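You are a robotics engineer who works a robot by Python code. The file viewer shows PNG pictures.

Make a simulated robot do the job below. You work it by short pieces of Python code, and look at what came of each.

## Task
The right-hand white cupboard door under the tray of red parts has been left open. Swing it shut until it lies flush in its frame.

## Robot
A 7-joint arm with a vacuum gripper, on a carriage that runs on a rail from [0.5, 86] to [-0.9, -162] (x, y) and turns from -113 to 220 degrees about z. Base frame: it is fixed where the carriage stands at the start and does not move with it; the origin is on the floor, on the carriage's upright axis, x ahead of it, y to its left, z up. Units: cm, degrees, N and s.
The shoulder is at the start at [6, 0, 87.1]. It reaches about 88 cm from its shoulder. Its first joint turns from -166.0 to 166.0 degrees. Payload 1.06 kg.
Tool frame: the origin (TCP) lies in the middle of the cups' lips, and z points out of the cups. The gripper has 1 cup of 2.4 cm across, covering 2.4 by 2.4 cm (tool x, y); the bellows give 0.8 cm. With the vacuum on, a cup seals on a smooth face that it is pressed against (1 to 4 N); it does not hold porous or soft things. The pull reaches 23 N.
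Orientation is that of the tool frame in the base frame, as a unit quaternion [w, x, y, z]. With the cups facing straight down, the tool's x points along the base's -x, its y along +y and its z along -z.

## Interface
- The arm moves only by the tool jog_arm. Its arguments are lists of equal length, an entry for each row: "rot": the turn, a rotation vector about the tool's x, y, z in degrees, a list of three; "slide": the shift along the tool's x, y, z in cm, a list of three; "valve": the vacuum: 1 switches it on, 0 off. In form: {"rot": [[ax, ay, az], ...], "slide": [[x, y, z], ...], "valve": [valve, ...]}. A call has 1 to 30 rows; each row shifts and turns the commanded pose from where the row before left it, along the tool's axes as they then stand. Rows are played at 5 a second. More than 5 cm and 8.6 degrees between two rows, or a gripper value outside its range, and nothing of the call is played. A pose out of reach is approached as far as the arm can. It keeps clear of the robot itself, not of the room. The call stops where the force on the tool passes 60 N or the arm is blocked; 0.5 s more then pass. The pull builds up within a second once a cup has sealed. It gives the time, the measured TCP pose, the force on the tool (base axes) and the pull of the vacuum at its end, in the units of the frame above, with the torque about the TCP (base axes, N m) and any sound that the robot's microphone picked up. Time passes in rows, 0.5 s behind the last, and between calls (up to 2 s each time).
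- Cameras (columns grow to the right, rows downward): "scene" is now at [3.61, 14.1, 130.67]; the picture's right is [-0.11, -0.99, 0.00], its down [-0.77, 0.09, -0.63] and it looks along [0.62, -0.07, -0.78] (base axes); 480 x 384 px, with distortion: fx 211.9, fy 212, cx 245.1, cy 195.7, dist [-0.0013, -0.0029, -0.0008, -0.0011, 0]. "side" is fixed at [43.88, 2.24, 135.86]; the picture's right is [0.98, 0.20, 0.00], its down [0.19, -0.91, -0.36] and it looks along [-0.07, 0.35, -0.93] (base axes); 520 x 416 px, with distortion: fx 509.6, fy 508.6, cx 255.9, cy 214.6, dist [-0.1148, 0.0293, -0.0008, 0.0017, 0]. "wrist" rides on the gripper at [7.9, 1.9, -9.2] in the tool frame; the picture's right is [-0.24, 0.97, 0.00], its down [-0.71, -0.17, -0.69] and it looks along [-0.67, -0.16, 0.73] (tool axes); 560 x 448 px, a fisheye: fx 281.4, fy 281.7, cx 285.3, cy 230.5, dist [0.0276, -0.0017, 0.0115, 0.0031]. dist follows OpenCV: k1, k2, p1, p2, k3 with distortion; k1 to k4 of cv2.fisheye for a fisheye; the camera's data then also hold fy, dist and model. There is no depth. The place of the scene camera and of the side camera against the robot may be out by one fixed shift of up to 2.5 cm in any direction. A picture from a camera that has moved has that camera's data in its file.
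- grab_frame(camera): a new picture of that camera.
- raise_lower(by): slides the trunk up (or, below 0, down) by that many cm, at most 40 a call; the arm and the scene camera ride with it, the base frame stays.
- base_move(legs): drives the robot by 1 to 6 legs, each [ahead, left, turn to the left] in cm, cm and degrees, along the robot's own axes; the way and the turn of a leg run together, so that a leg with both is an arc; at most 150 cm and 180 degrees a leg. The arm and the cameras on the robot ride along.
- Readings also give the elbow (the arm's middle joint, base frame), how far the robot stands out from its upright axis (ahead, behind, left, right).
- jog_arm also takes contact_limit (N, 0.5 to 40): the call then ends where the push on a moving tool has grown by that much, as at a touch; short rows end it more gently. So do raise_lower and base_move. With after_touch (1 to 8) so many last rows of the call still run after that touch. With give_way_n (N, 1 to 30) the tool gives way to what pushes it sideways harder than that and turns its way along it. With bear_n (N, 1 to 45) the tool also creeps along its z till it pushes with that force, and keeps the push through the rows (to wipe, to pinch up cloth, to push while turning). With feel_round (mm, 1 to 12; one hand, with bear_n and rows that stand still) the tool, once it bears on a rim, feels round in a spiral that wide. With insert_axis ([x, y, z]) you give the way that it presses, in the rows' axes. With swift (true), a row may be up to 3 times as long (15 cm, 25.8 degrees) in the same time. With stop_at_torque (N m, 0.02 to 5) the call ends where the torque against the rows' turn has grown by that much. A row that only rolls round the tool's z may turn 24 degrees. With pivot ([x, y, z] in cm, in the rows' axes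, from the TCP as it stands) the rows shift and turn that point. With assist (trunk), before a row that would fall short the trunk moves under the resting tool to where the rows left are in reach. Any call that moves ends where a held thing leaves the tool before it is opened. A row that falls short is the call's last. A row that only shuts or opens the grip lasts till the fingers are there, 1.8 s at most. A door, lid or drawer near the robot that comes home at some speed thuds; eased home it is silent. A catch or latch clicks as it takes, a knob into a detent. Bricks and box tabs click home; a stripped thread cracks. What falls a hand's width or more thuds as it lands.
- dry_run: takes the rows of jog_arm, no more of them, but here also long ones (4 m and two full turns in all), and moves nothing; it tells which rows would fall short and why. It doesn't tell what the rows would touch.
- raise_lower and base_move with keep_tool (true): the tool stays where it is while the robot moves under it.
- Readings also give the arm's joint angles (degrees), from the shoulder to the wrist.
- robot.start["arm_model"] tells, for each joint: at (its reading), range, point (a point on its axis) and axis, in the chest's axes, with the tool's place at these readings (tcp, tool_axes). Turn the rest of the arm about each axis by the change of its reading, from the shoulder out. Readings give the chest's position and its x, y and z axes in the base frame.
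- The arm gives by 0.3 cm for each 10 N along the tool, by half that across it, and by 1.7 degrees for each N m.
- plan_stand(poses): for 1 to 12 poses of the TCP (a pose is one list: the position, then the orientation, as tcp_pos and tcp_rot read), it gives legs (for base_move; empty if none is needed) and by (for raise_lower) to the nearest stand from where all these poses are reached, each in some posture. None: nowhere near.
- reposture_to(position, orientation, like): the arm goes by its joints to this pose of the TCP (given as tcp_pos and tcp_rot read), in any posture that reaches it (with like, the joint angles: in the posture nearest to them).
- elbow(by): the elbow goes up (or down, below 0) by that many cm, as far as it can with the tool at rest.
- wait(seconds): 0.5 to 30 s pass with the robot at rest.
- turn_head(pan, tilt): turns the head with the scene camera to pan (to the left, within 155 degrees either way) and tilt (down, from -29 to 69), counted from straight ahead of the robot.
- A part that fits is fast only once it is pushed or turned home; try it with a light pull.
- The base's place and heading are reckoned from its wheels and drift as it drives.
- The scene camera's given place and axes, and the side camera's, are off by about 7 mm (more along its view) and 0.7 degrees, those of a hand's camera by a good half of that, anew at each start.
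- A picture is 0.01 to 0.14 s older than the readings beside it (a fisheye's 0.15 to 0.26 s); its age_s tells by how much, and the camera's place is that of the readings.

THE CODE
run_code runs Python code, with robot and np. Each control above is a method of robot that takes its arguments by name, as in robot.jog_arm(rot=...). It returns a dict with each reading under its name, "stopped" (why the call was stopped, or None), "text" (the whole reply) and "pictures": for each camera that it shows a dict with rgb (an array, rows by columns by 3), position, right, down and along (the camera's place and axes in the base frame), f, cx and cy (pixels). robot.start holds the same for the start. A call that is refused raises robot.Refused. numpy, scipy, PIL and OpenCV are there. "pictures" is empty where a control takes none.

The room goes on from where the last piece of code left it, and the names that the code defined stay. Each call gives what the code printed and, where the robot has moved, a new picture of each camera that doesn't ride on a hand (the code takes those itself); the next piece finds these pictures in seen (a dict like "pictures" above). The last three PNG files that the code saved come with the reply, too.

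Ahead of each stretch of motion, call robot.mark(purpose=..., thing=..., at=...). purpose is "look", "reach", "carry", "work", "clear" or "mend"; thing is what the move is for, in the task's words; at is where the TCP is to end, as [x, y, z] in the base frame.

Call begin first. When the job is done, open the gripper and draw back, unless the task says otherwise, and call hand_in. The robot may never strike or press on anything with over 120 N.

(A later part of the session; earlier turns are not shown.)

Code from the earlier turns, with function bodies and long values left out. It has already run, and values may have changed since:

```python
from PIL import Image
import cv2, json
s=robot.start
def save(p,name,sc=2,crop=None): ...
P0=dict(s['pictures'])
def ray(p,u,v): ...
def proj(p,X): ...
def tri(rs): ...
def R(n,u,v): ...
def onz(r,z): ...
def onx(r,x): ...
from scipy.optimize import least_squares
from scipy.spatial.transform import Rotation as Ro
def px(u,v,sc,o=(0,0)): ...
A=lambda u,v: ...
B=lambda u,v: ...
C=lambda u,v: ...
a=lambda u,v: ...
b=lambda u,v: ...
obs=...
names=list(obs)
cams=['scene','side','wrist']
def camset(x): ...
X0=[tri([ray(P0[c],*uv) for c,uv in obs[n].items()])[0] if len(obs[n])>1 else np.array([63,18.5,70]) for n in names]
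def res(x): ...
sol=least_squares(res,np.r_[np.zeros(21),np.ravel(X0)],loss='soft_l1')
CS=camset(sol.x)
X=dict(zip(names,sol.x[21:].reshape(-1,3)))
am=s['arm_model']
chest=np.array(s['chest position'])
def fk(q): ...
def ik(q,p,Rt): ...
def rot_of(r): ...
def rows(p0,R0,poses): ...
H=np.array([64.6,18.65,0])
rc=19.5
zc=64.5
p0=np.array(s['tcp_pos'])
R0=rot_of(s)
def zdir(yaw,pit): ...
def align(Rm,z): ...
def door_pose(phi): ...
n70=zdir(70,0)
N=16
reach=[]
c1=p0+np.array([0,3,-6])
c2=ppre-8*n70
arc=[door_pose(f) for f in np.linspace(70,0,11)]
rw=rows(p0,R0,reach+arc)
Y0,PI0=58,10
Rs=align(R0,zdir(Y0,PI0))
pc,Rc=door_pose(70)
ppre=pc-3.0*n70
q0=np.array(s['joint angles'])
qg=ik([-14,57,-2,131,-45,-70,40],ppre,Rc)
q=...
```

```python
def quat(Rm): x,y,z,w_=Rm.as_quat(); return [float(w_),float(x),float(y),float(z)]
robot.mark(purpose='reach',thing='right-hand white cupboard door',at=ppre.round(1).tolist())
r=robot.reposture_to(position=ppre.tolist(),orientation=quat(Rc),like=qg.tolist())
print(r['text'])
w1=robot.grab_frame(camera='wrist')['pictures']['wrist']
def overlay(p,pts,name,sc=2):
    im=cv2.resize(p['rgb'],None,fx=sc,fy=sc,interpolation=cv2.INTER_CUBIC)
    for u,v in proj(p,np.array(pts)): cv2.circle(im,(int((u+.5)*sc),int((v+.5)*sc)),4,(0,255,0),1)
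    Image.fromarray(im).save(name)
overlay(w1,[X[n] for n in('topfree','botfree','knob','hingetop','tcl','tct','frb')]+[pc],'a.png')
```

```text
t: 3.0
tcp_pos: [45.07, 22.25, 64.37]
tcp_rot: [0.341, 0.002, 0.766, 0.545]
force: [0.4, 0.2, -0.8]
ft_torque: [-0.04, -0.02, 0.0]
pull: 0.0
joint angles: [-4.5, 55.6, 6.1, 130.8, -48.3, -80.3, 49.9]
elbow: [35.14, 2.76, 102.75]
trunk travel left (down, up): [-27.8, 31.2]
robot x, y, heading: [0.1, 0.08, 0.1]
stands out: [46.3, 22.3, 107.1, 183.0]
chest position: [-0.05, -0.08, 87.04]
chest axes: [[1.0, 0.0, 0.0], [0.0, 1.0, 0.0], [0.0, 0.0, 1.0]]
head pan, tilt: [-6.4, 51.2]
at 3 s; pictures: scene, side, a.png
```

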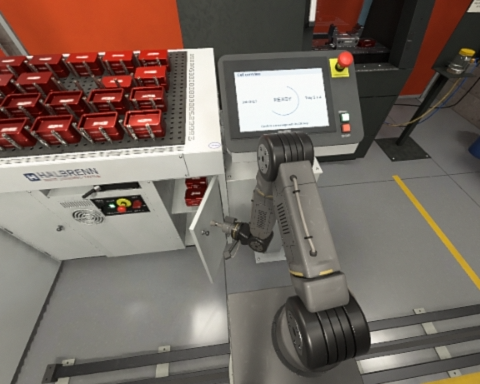

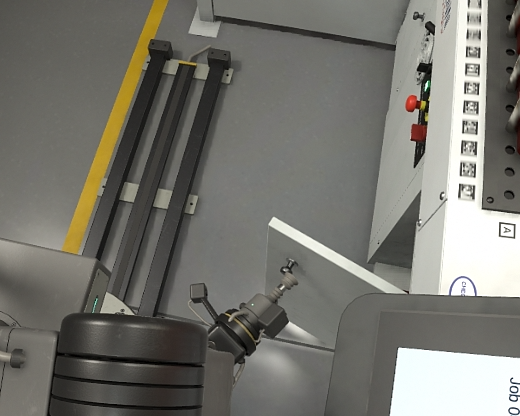

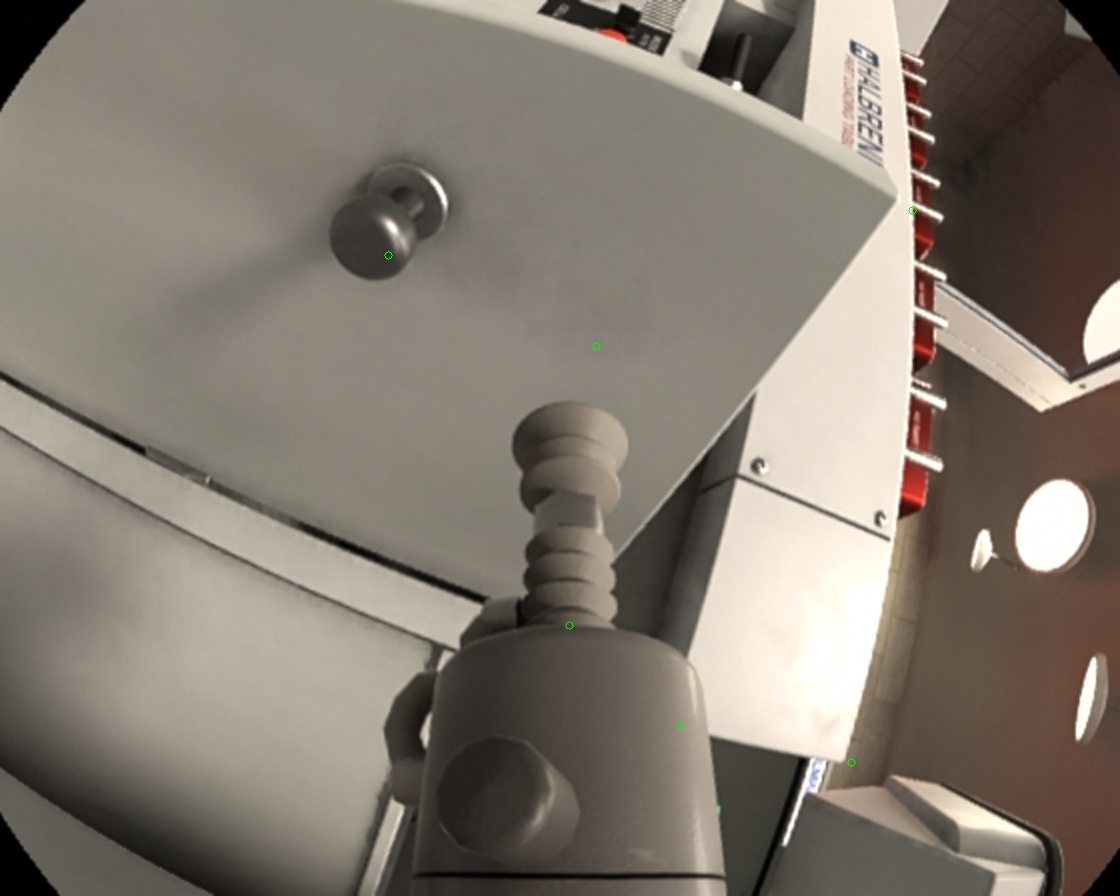

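```python
w1=robot.grab_frame(camera='wrist')['pictures']['wrist']
P0['w1']=w1
for n,uv in dict(topfree=(896,199),knob=(373,235),screwl=(759,465),screwu=(880,518),seaml=(736,477),tct=(843,761)).items(): obs[n]['w1']=b(*uv)
Rw={'wrist':R0,'w1':rot_of(r)}
def camset(x):
    out={}
    for i,c in enumerate(['scene','side']):
        p=dict(P0[c]); Rm=Ro.from_rotvec(np.radians(x[6*i+3:6*i+6])).as_matrix()
        p['position']=P0[c]['position']+x[6*i:6*i+3]+x[18:21]
        for k in('right','down','along'): p[k]=Rm@P0[c][k]
        out[c]=p
    for c,Rt in Rw.items():
        p=dict(P0[c]); Rm=Ro.from_rotvec(Rt.apply(np.radians(x[15:18]))).as_matrix()
        p['position']=P0[c]['position']+Rt.apply(x[12:15])
        for k in('right','down','along'): p[k]=Rm@P0[c][k]
        out[c]=p
    return out
sol=least_squares(res,sol.x,loss='soft_l1')
print(sol.cost,sol.x[:21].round(2))
CS=camset(sol.x); X=dict(zip(names,sol.x[21:].reshape(-1,3)))
for n in names[:13]: print(n,X[n].round(2),[np.round(proj(CS[c],X[n])[0]-uv,1).tolist() for c,uv in obs[n].items()])
overlay(CS['w1'],[X[n] for n in('topfree','botfree','knob','hingetop','tcl','tct','frb')]+[X['hingetop']-[0,0,d] for d in (5,10,20,30)],'a.png')
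```

```text
11.900466719942884 [-0.34 -0.19  0.27 -0.01  0.32 -0.56  0.25  0.36 -0.11  0.05  0.22  0.06
 -0.21  0.32  0.22 -0.01  0.2  -0.07 -0.41  0.9   1.11]
topfree [40.22 27.99 69.21] [[0.2, -0.3], [-0.1, 0.5], [0.0, 0.3], [0.1, -0.4]]
topfree_in [40.76 29.3  69.21] [[-0.2, -0.1], [-0.0, 0.1]]
botfree [40.19 28.04 10.27] [[0.5, -0.2], [-0.2, 0.7], [-0.2, -0.1]]
knob [43.87 24.67 59.24] [[-0.3, 0.3], [1.0, -0.2], [-0.1, -1.0], [-0.2, 0.4]]
hingetop [64.49 19.   69.21] [[-0.0, -0.0]]
flb [64.93 45.48  6.1 ] [[0.1, 0.0], [0.0, -0.1]]
frb [64.57 15.9   6.66] [[-0.1, -0.2], [-0.1, -0.1]]
frb2 [64.01 18.37  8.03] [[-0.2, -0.3], [-0.1, -0.1]]
tct [59.67 15.73 85.79] [[-0.0, -0.2], [-0.2, -0.2], [0.3, -0.3]]
tcl [59.66 15.79 74.88] [[0.2, -0.0], [-0.2, -0.0]]
screwl [59.54 29.73 75.94] [[-0.2, 0.3], [-0.2, -0.1], [0.1, -0.5], [0.0, 0.3]]
screwu [59.6  29.68 84.63] [[0.1, 0.2], [0.2, 0.2], [0.2, -0.2]]
seaml [59.71 28.77 74.87] [[0.3, 0.2], [-0.4, 0.3], [-0.0, 0.1], [0.3, -0.5]]
at 3 s; pictures: a.png
```

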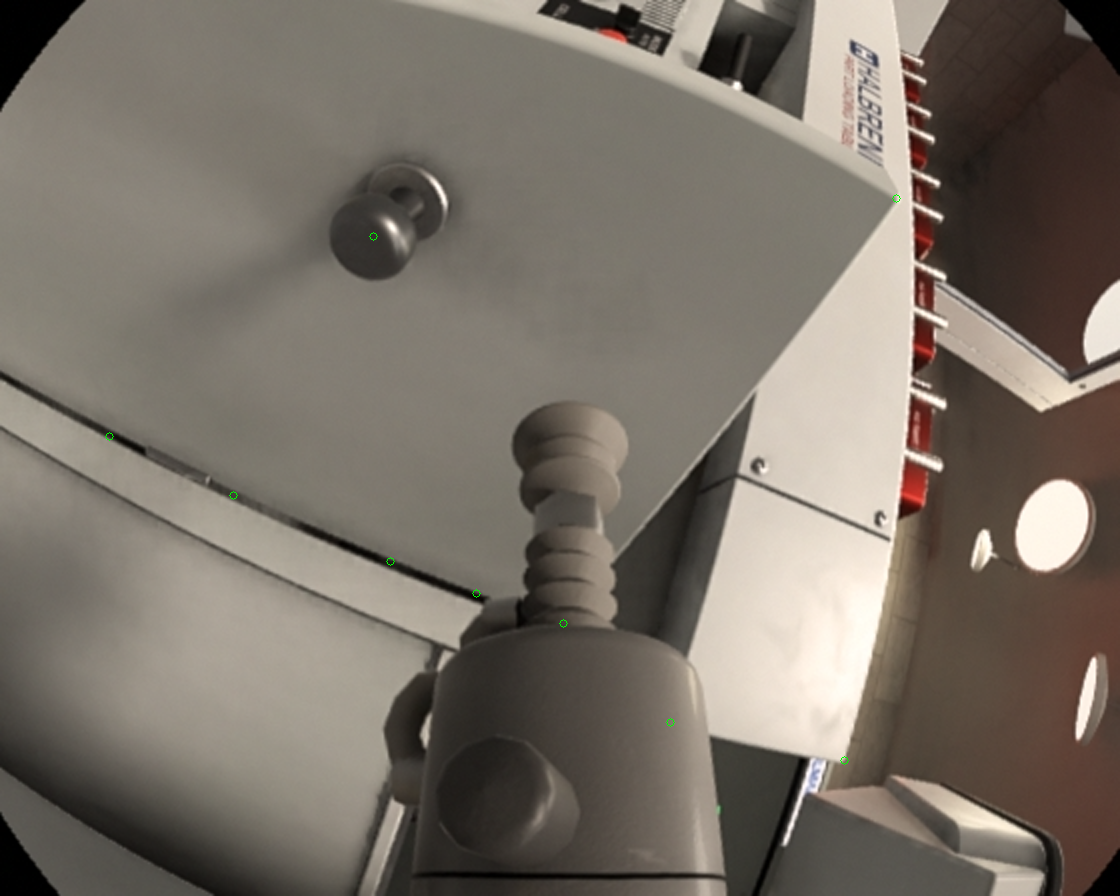

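```python
H=np.array([64.55,19.0,0])
pc2,_=door_pose(70)
poses=[(ppre+(pc2-ppre)*t,Rc) for t in (.25,.5,.75)]+[door_pose(f) for f in np.linspace(70,4,27)]
rw=rows(ppre,Rc,poses)
d=robot.dry_run(**rw); print(d['text'])
if 'every row' in d['text']:
    robot.mark(purpose='work',thing='right-hand white cupboard door',at=door_pose(0)[0].round(1).tolist())
    r=robot.jog_arm(**rw,contact_limit=15); print(r['text'],r['stopped']); print(poses[-1][0],quat(poses[-1][1]))
    w2=robot.grab_frame(camera='wrist')['pictures']['wrist']; save(w2,'a.png',2)
    save(robot.grab_frame(camera='side')['pictures']['side'],'b.png',5,(270,130,470,330))
```

```text
every row is in reach
t: 13.8
tcp_pos: [63.0, 38.43, 64.44]
tcp_rot: [0.604, 0.325, 0.634, 0.358]
force: [0.4, -1.1, 0.1]
ft_torque: [-0.05, 0.01, 0.03]
pull: 0.0
joint angles: [-25.1, 77.7, 28.9, 78.5, 25.7, -79.2, 21.6]
elbow: [35.33, 15.81, 91.12]
joints allow a turn about the tool's z of: [190.0, -220.0]
trunk travel left (down, up): [-27.8, 31.2]
robot x, y, heading: [0.1, 0.08, 0.1]
stands out: [63.2, 22.3, 107.1, 183.0]
chest position: [-0.05, -0.08, 87.04]
chest axes: [[1.0, 0.0, 0.0], [0.0, 1.0, 0.0], [0.0, 0.0, 1.0]]
head pan, tilt: [-6.4, 51.2] None
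[63.17110067 38.45119498 64.5       ] [0.6053959906287568, 0.32611875230794374, 0.631374003053148, 0.3584816901773087]
at 14 s; pictures: scene, side, a.png, b.png
```

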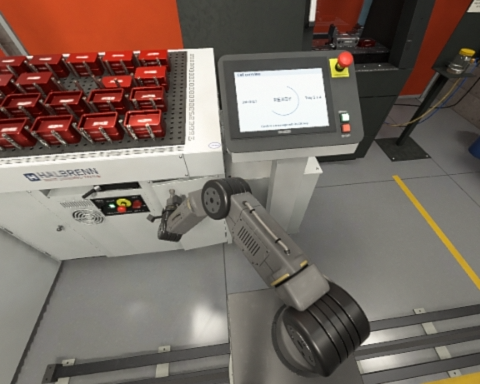

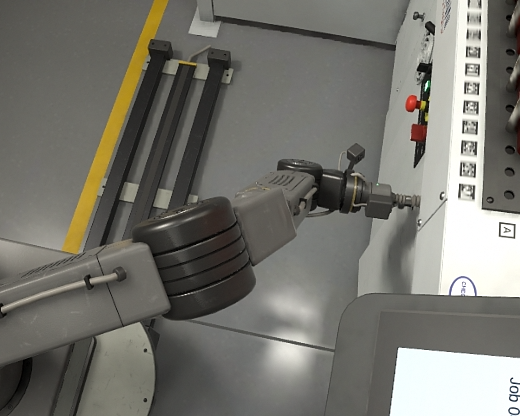

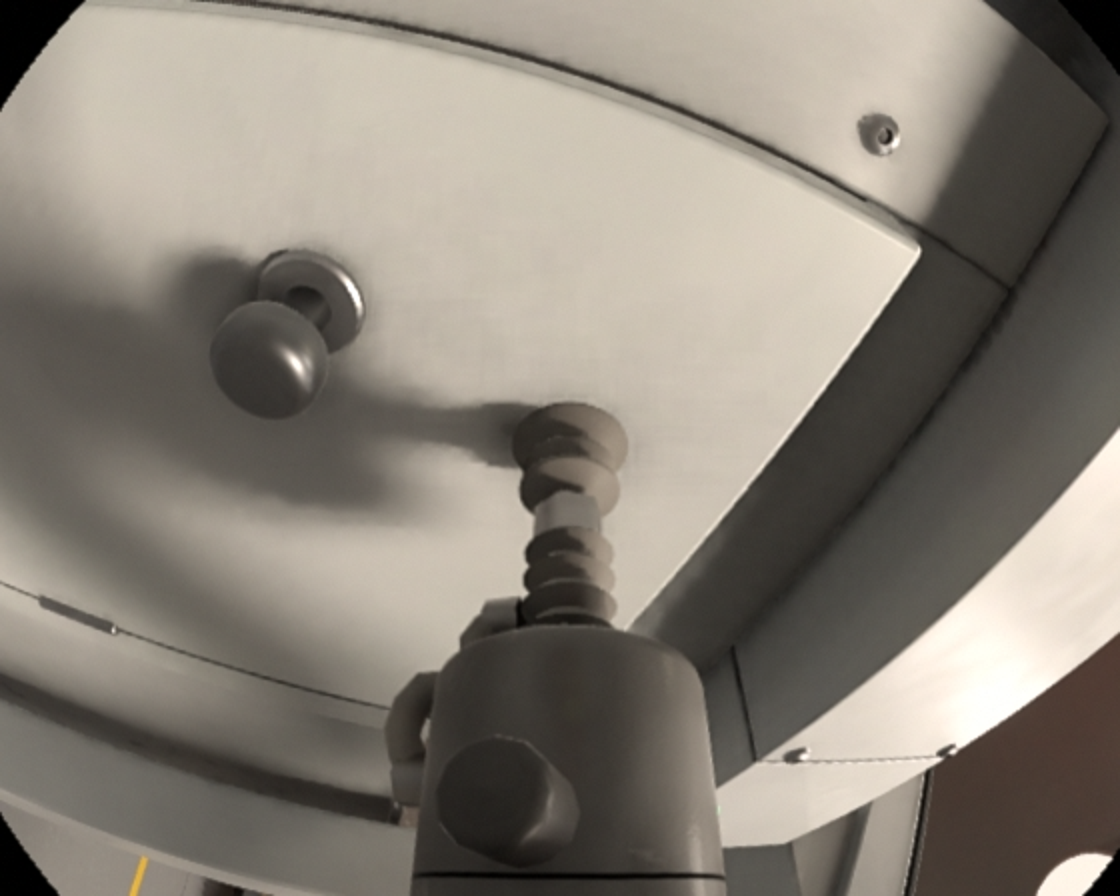

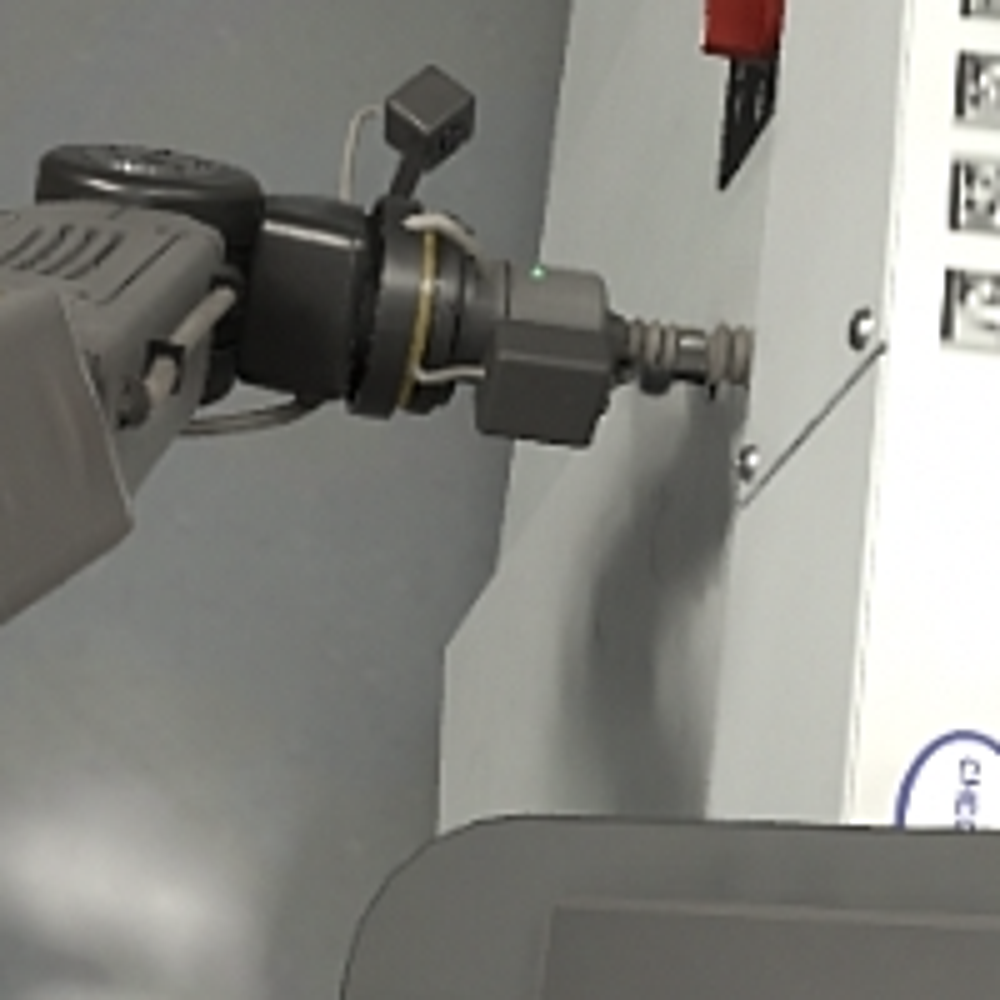

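```python
pl,Rl=poses[-1]
pe,Re=door_pose(0)
poses2=[door_pose(f) for f in np.linspace(4,0,8)[1:]]+[(pe+[d_,0,0],Re) for d_ in np.arange(1,11)*0.16]
robot.mark(purpose='work',thing='right-hand white cupboard door',at=(pe+[.5,0,0]).round(1).tolist())
r=robot.jog_arm(**rows(pl,Rl,poses2),contact_limit=12); print(r['text'],r['stopped'])
w3=robot.grab_frame(camera='wrist')['pictures']['wrist']; save(w3,'a.png',2)
```

```text
t: 17.6
tcp_pos: [66.09, 38.51, 64.43]
tcp_rot: [0.618, 0.34, 0.621, 0.343]
force: [-5.0, -1.9, 2.0]
ft_torque: [0.0, 0.0, 0.06]
pull: 0.1
joint angles: [-26.2, 80.9, 28.7, 69.4, 27.7, -76.4, 18.7]
elbow: [35.14, 16.11, 89.0]
joints allow a turn about the tool's z of: [190.0, -210.0]
trunk travel left (down, up): [-27.8, 31.2]
robot x, y, heading: [0.1, 0.08, 0.1]
stands out: [65.2, 22.3, 107.1, 183.0]
chest position: [-0.08, -0.1, 87.04]
chest axes: [[1.0, 0.0, 0.0003], [0.0, 1.0, 0.0002], [-0.0003, -0.0002, 1.0]]
head pan, tilt: [-6.4, 51.2]
heard: click None
at 18 s; pictures: scene, side, a.png
```

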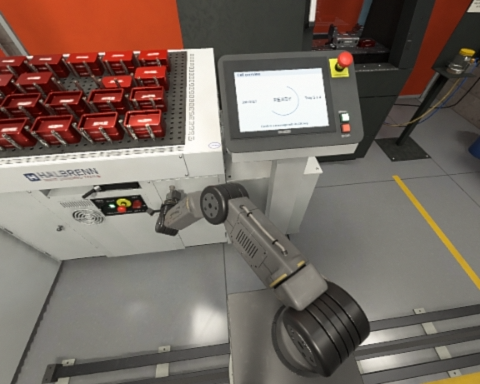

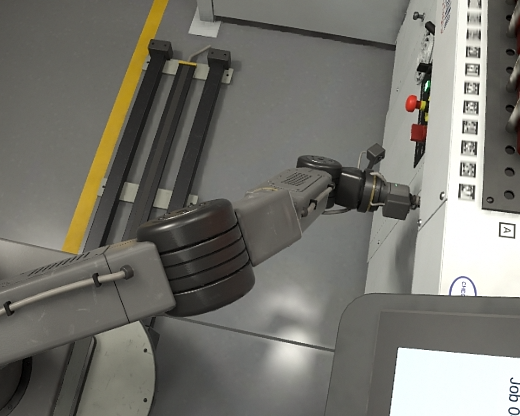

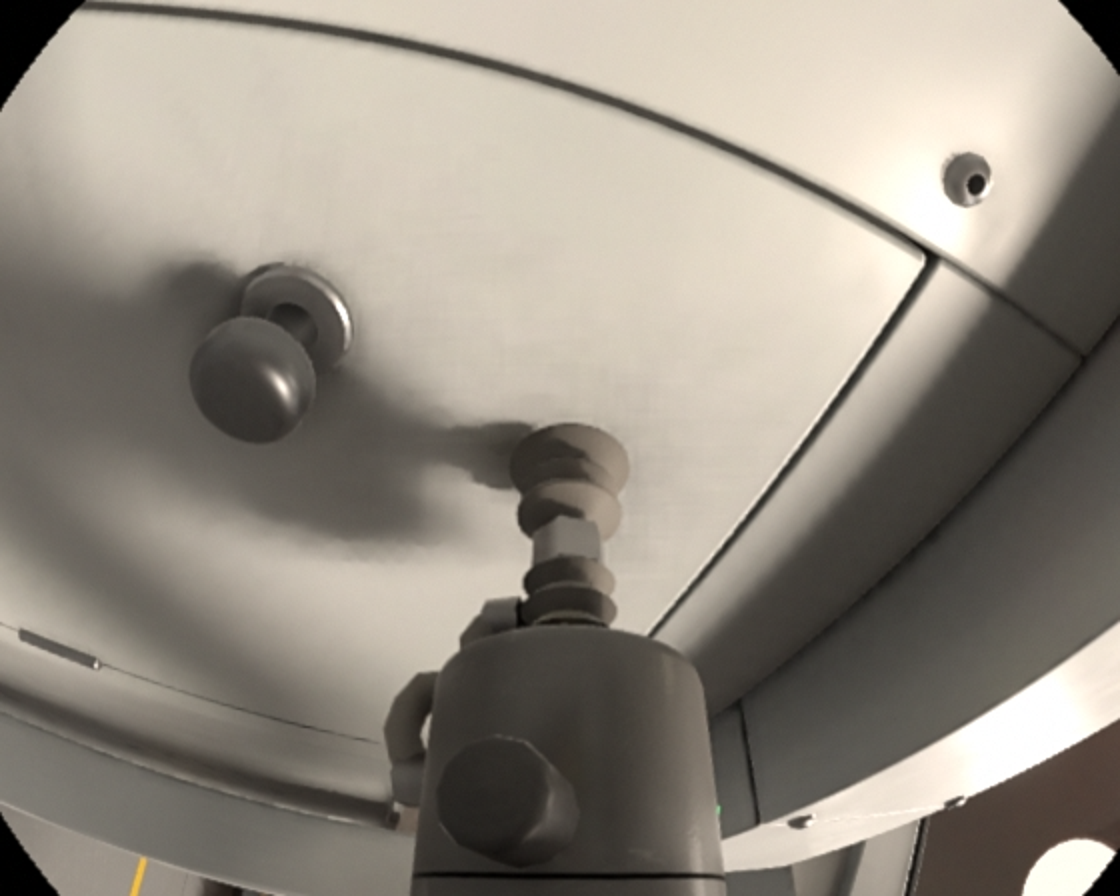

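```python
pl,Rl=poses2[-1]
ts=np.linspace(0,1,9)[1:]
poses3=[(pl+np.array([-14,0,0])*(t*t*(3-2*t)),Rl) for t in ts]
rw=rows(pl,Rl,poses3)
q=np.array(r['joint angles'])
for p,Rm in poses3: q=ik(q,p,Rm)
print(q.round(0),fk(q)[2][3:6].round(0))
d=robot.dry_run(**rw); print(d['text'])
if 'every row' in d['text']:
    robot.mark(purpose='clear',thing='right-hand white cupboard door',at=poses3[-1][0].round(1).tolist())
    r=robot.jog_arm(**rw); print(r['text'],r['stopped'])
    w4=robot.grab_frame(camera='wrist')['pictures']['wrist']; save(w4,'a.png',2)
    save(robot.grab_frame(camera='side')['pictures']['side'],'b.png',5,(270,130,470,330))
    save(robot.grab_frame(camera='scene')['pictures']['scene'],'c.png',3)
```

```text
[-29.  75.  33.  94.  32. -98.  25.] [[34. 18. 93.]
 [35. 26. 84.]
 [32. 38. 64.]]
every row is in reach
t: 19.5
tcp_pos: [52.19, 38.46, 64.39]
tcp_rot: [0.618, 0.34, 0.621, 0.343]
force: [-0.3, -0.2, -0.6]
ft_torque: [0.04, 0.01, -0.01]
pull: 0.0
joint angles: [-29.3, 74.9, 32.2, 93.9, 32.4, -97.0, 24.8]
elbow: [33.51, 17.97, 93.04]
joints allow a turn about the tool's z of: [190.0, -220.0]
trunk travel left (down, up): [-27.8, 31.2]
robot x, y, heading: [0.1, 0.08, 0.1]
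stands out: [52.2, 22.3, 107.1, 183.0]
chest position: [-0.05, -0.08, 87.04]
chest axes: [[1.0, 0.0, 0.0], [0.0, 1.0, 0.0], [0.0, 0.0, 1.0]]
head pan, tilt: [-6.4, 51.2] None
at 19 s; pictures: scene, side, a.png, b.png, c.png
```

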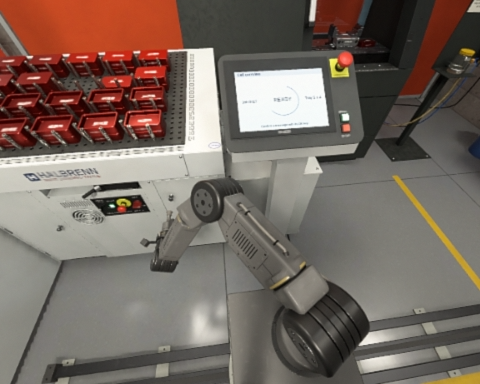

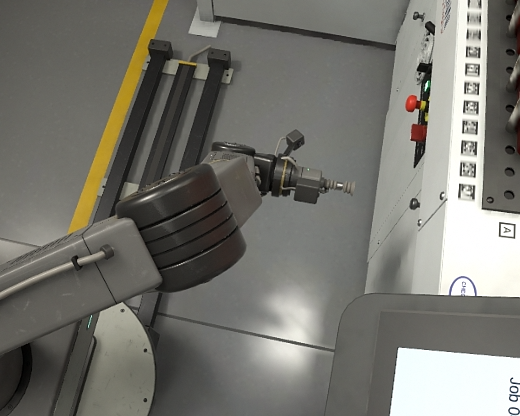

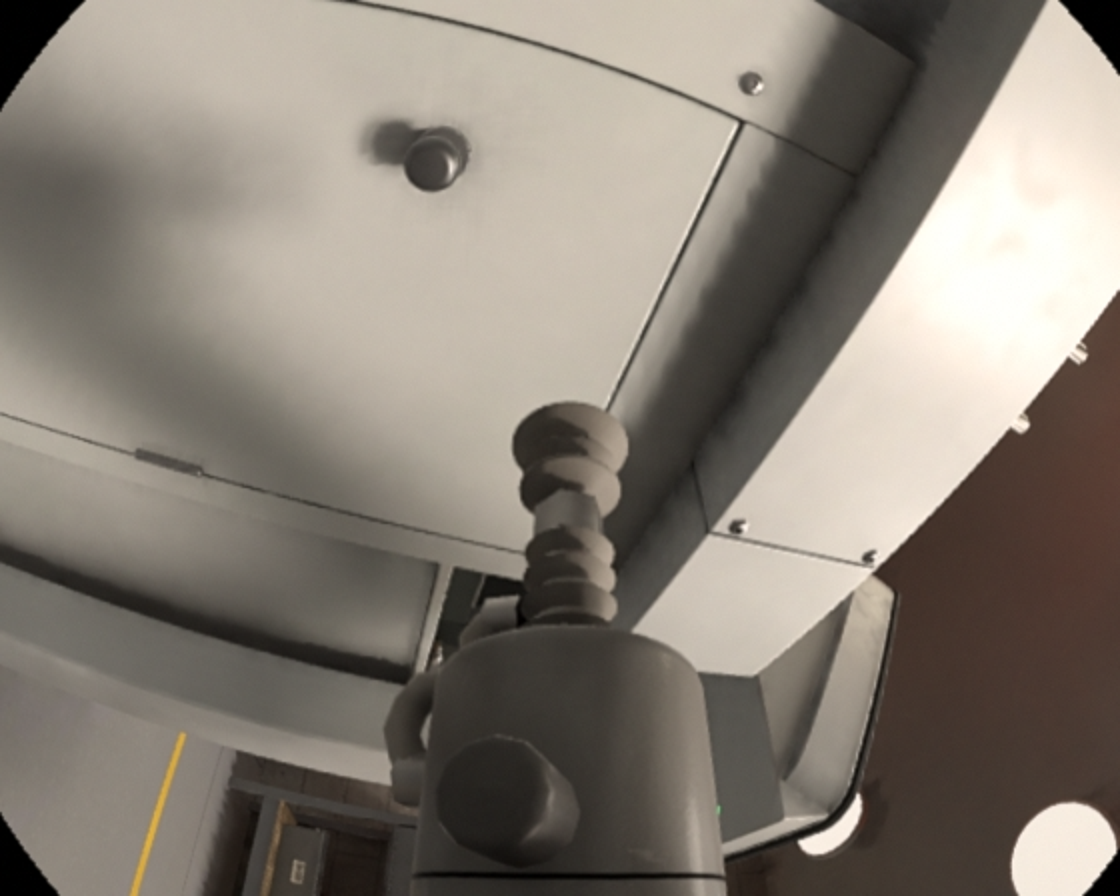

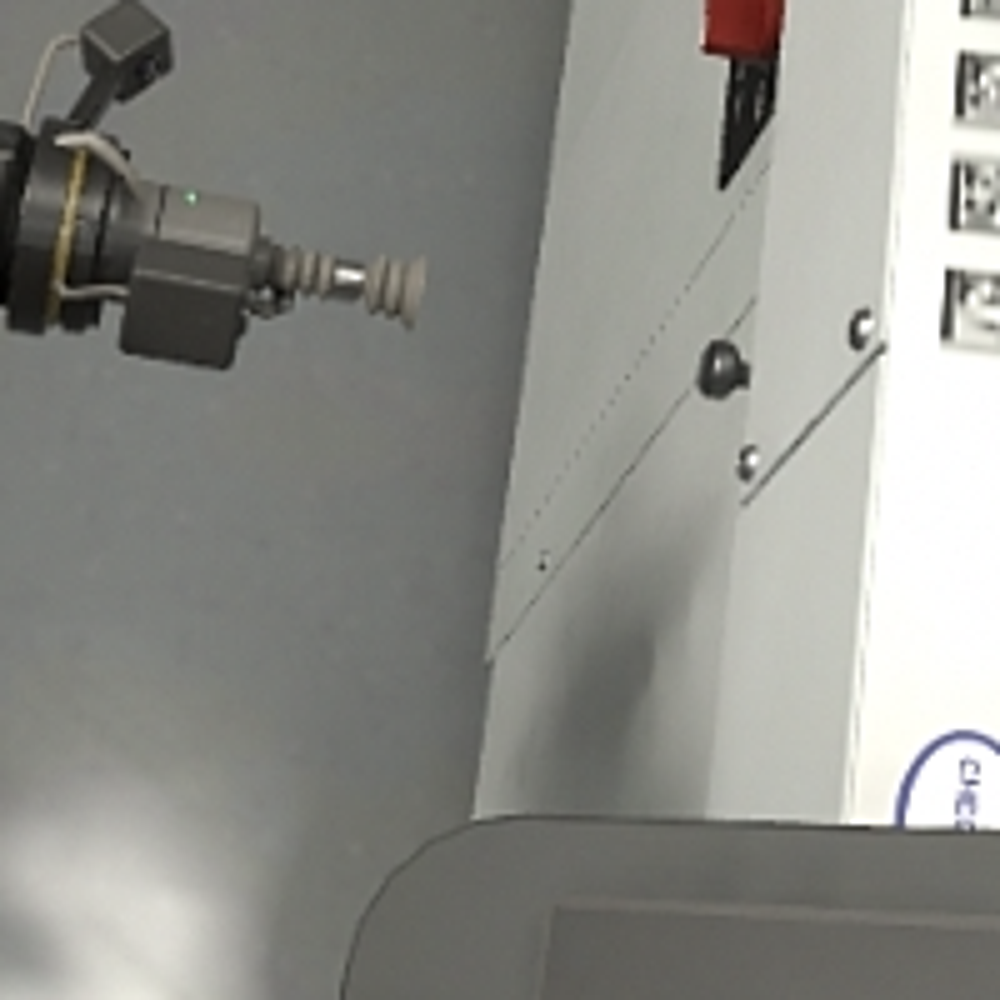

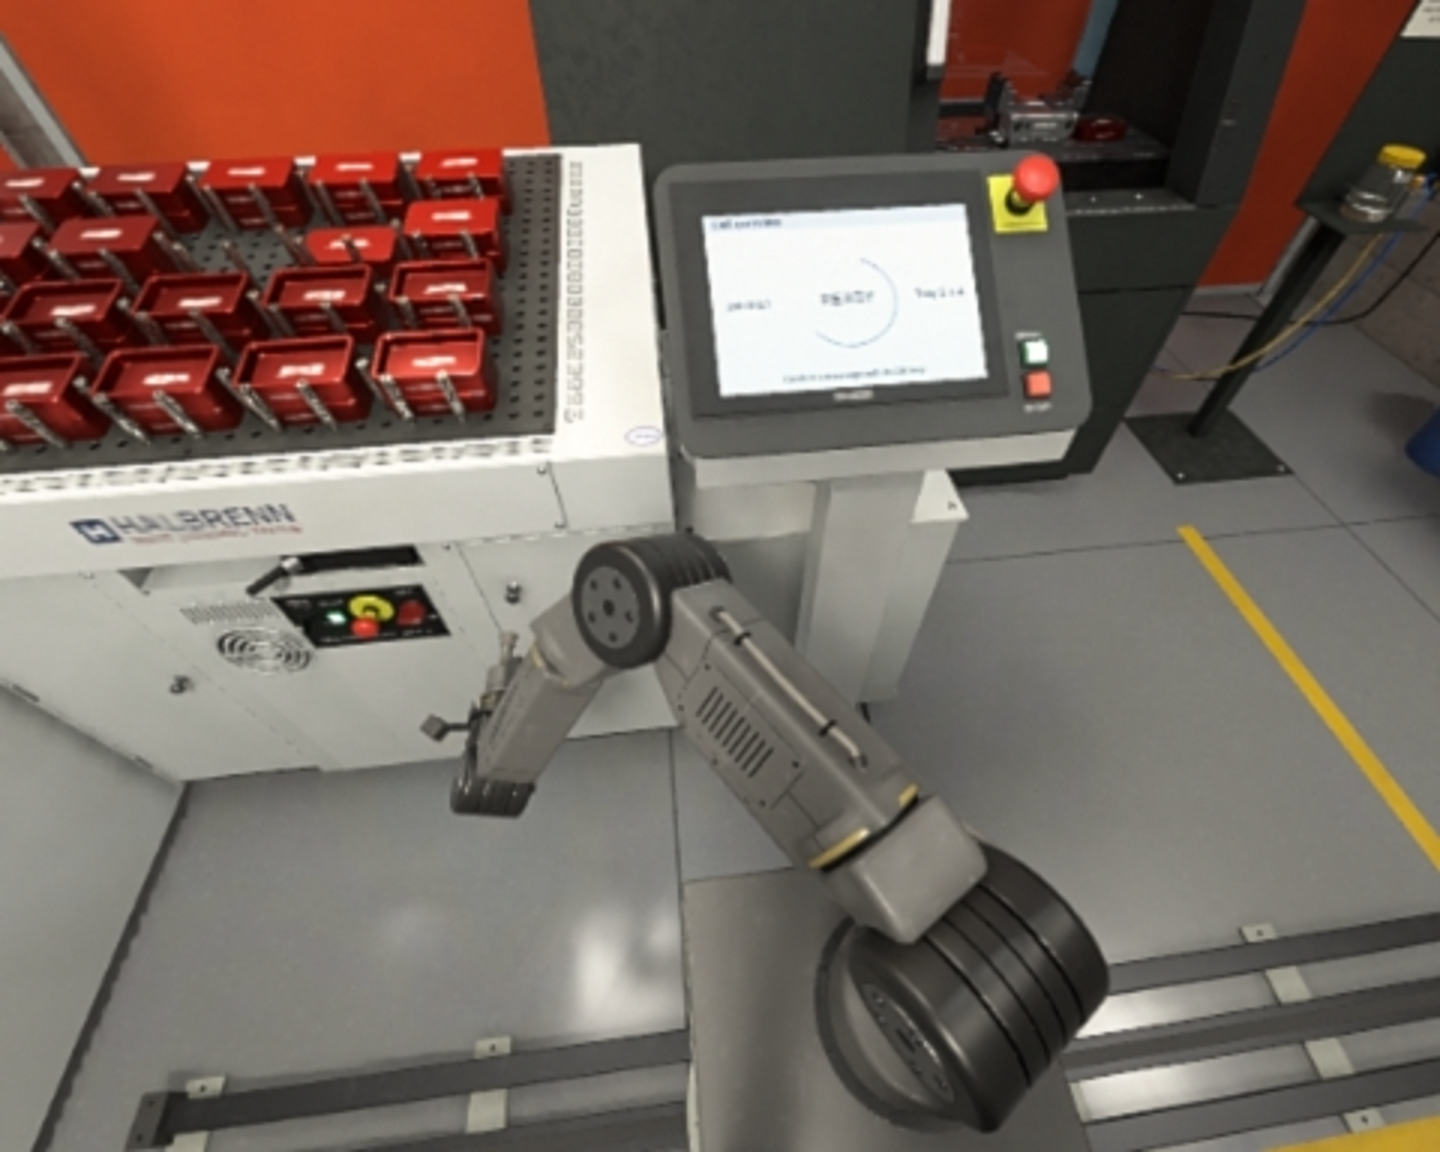

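Request:
hand_in()

```text
Handed in.
```

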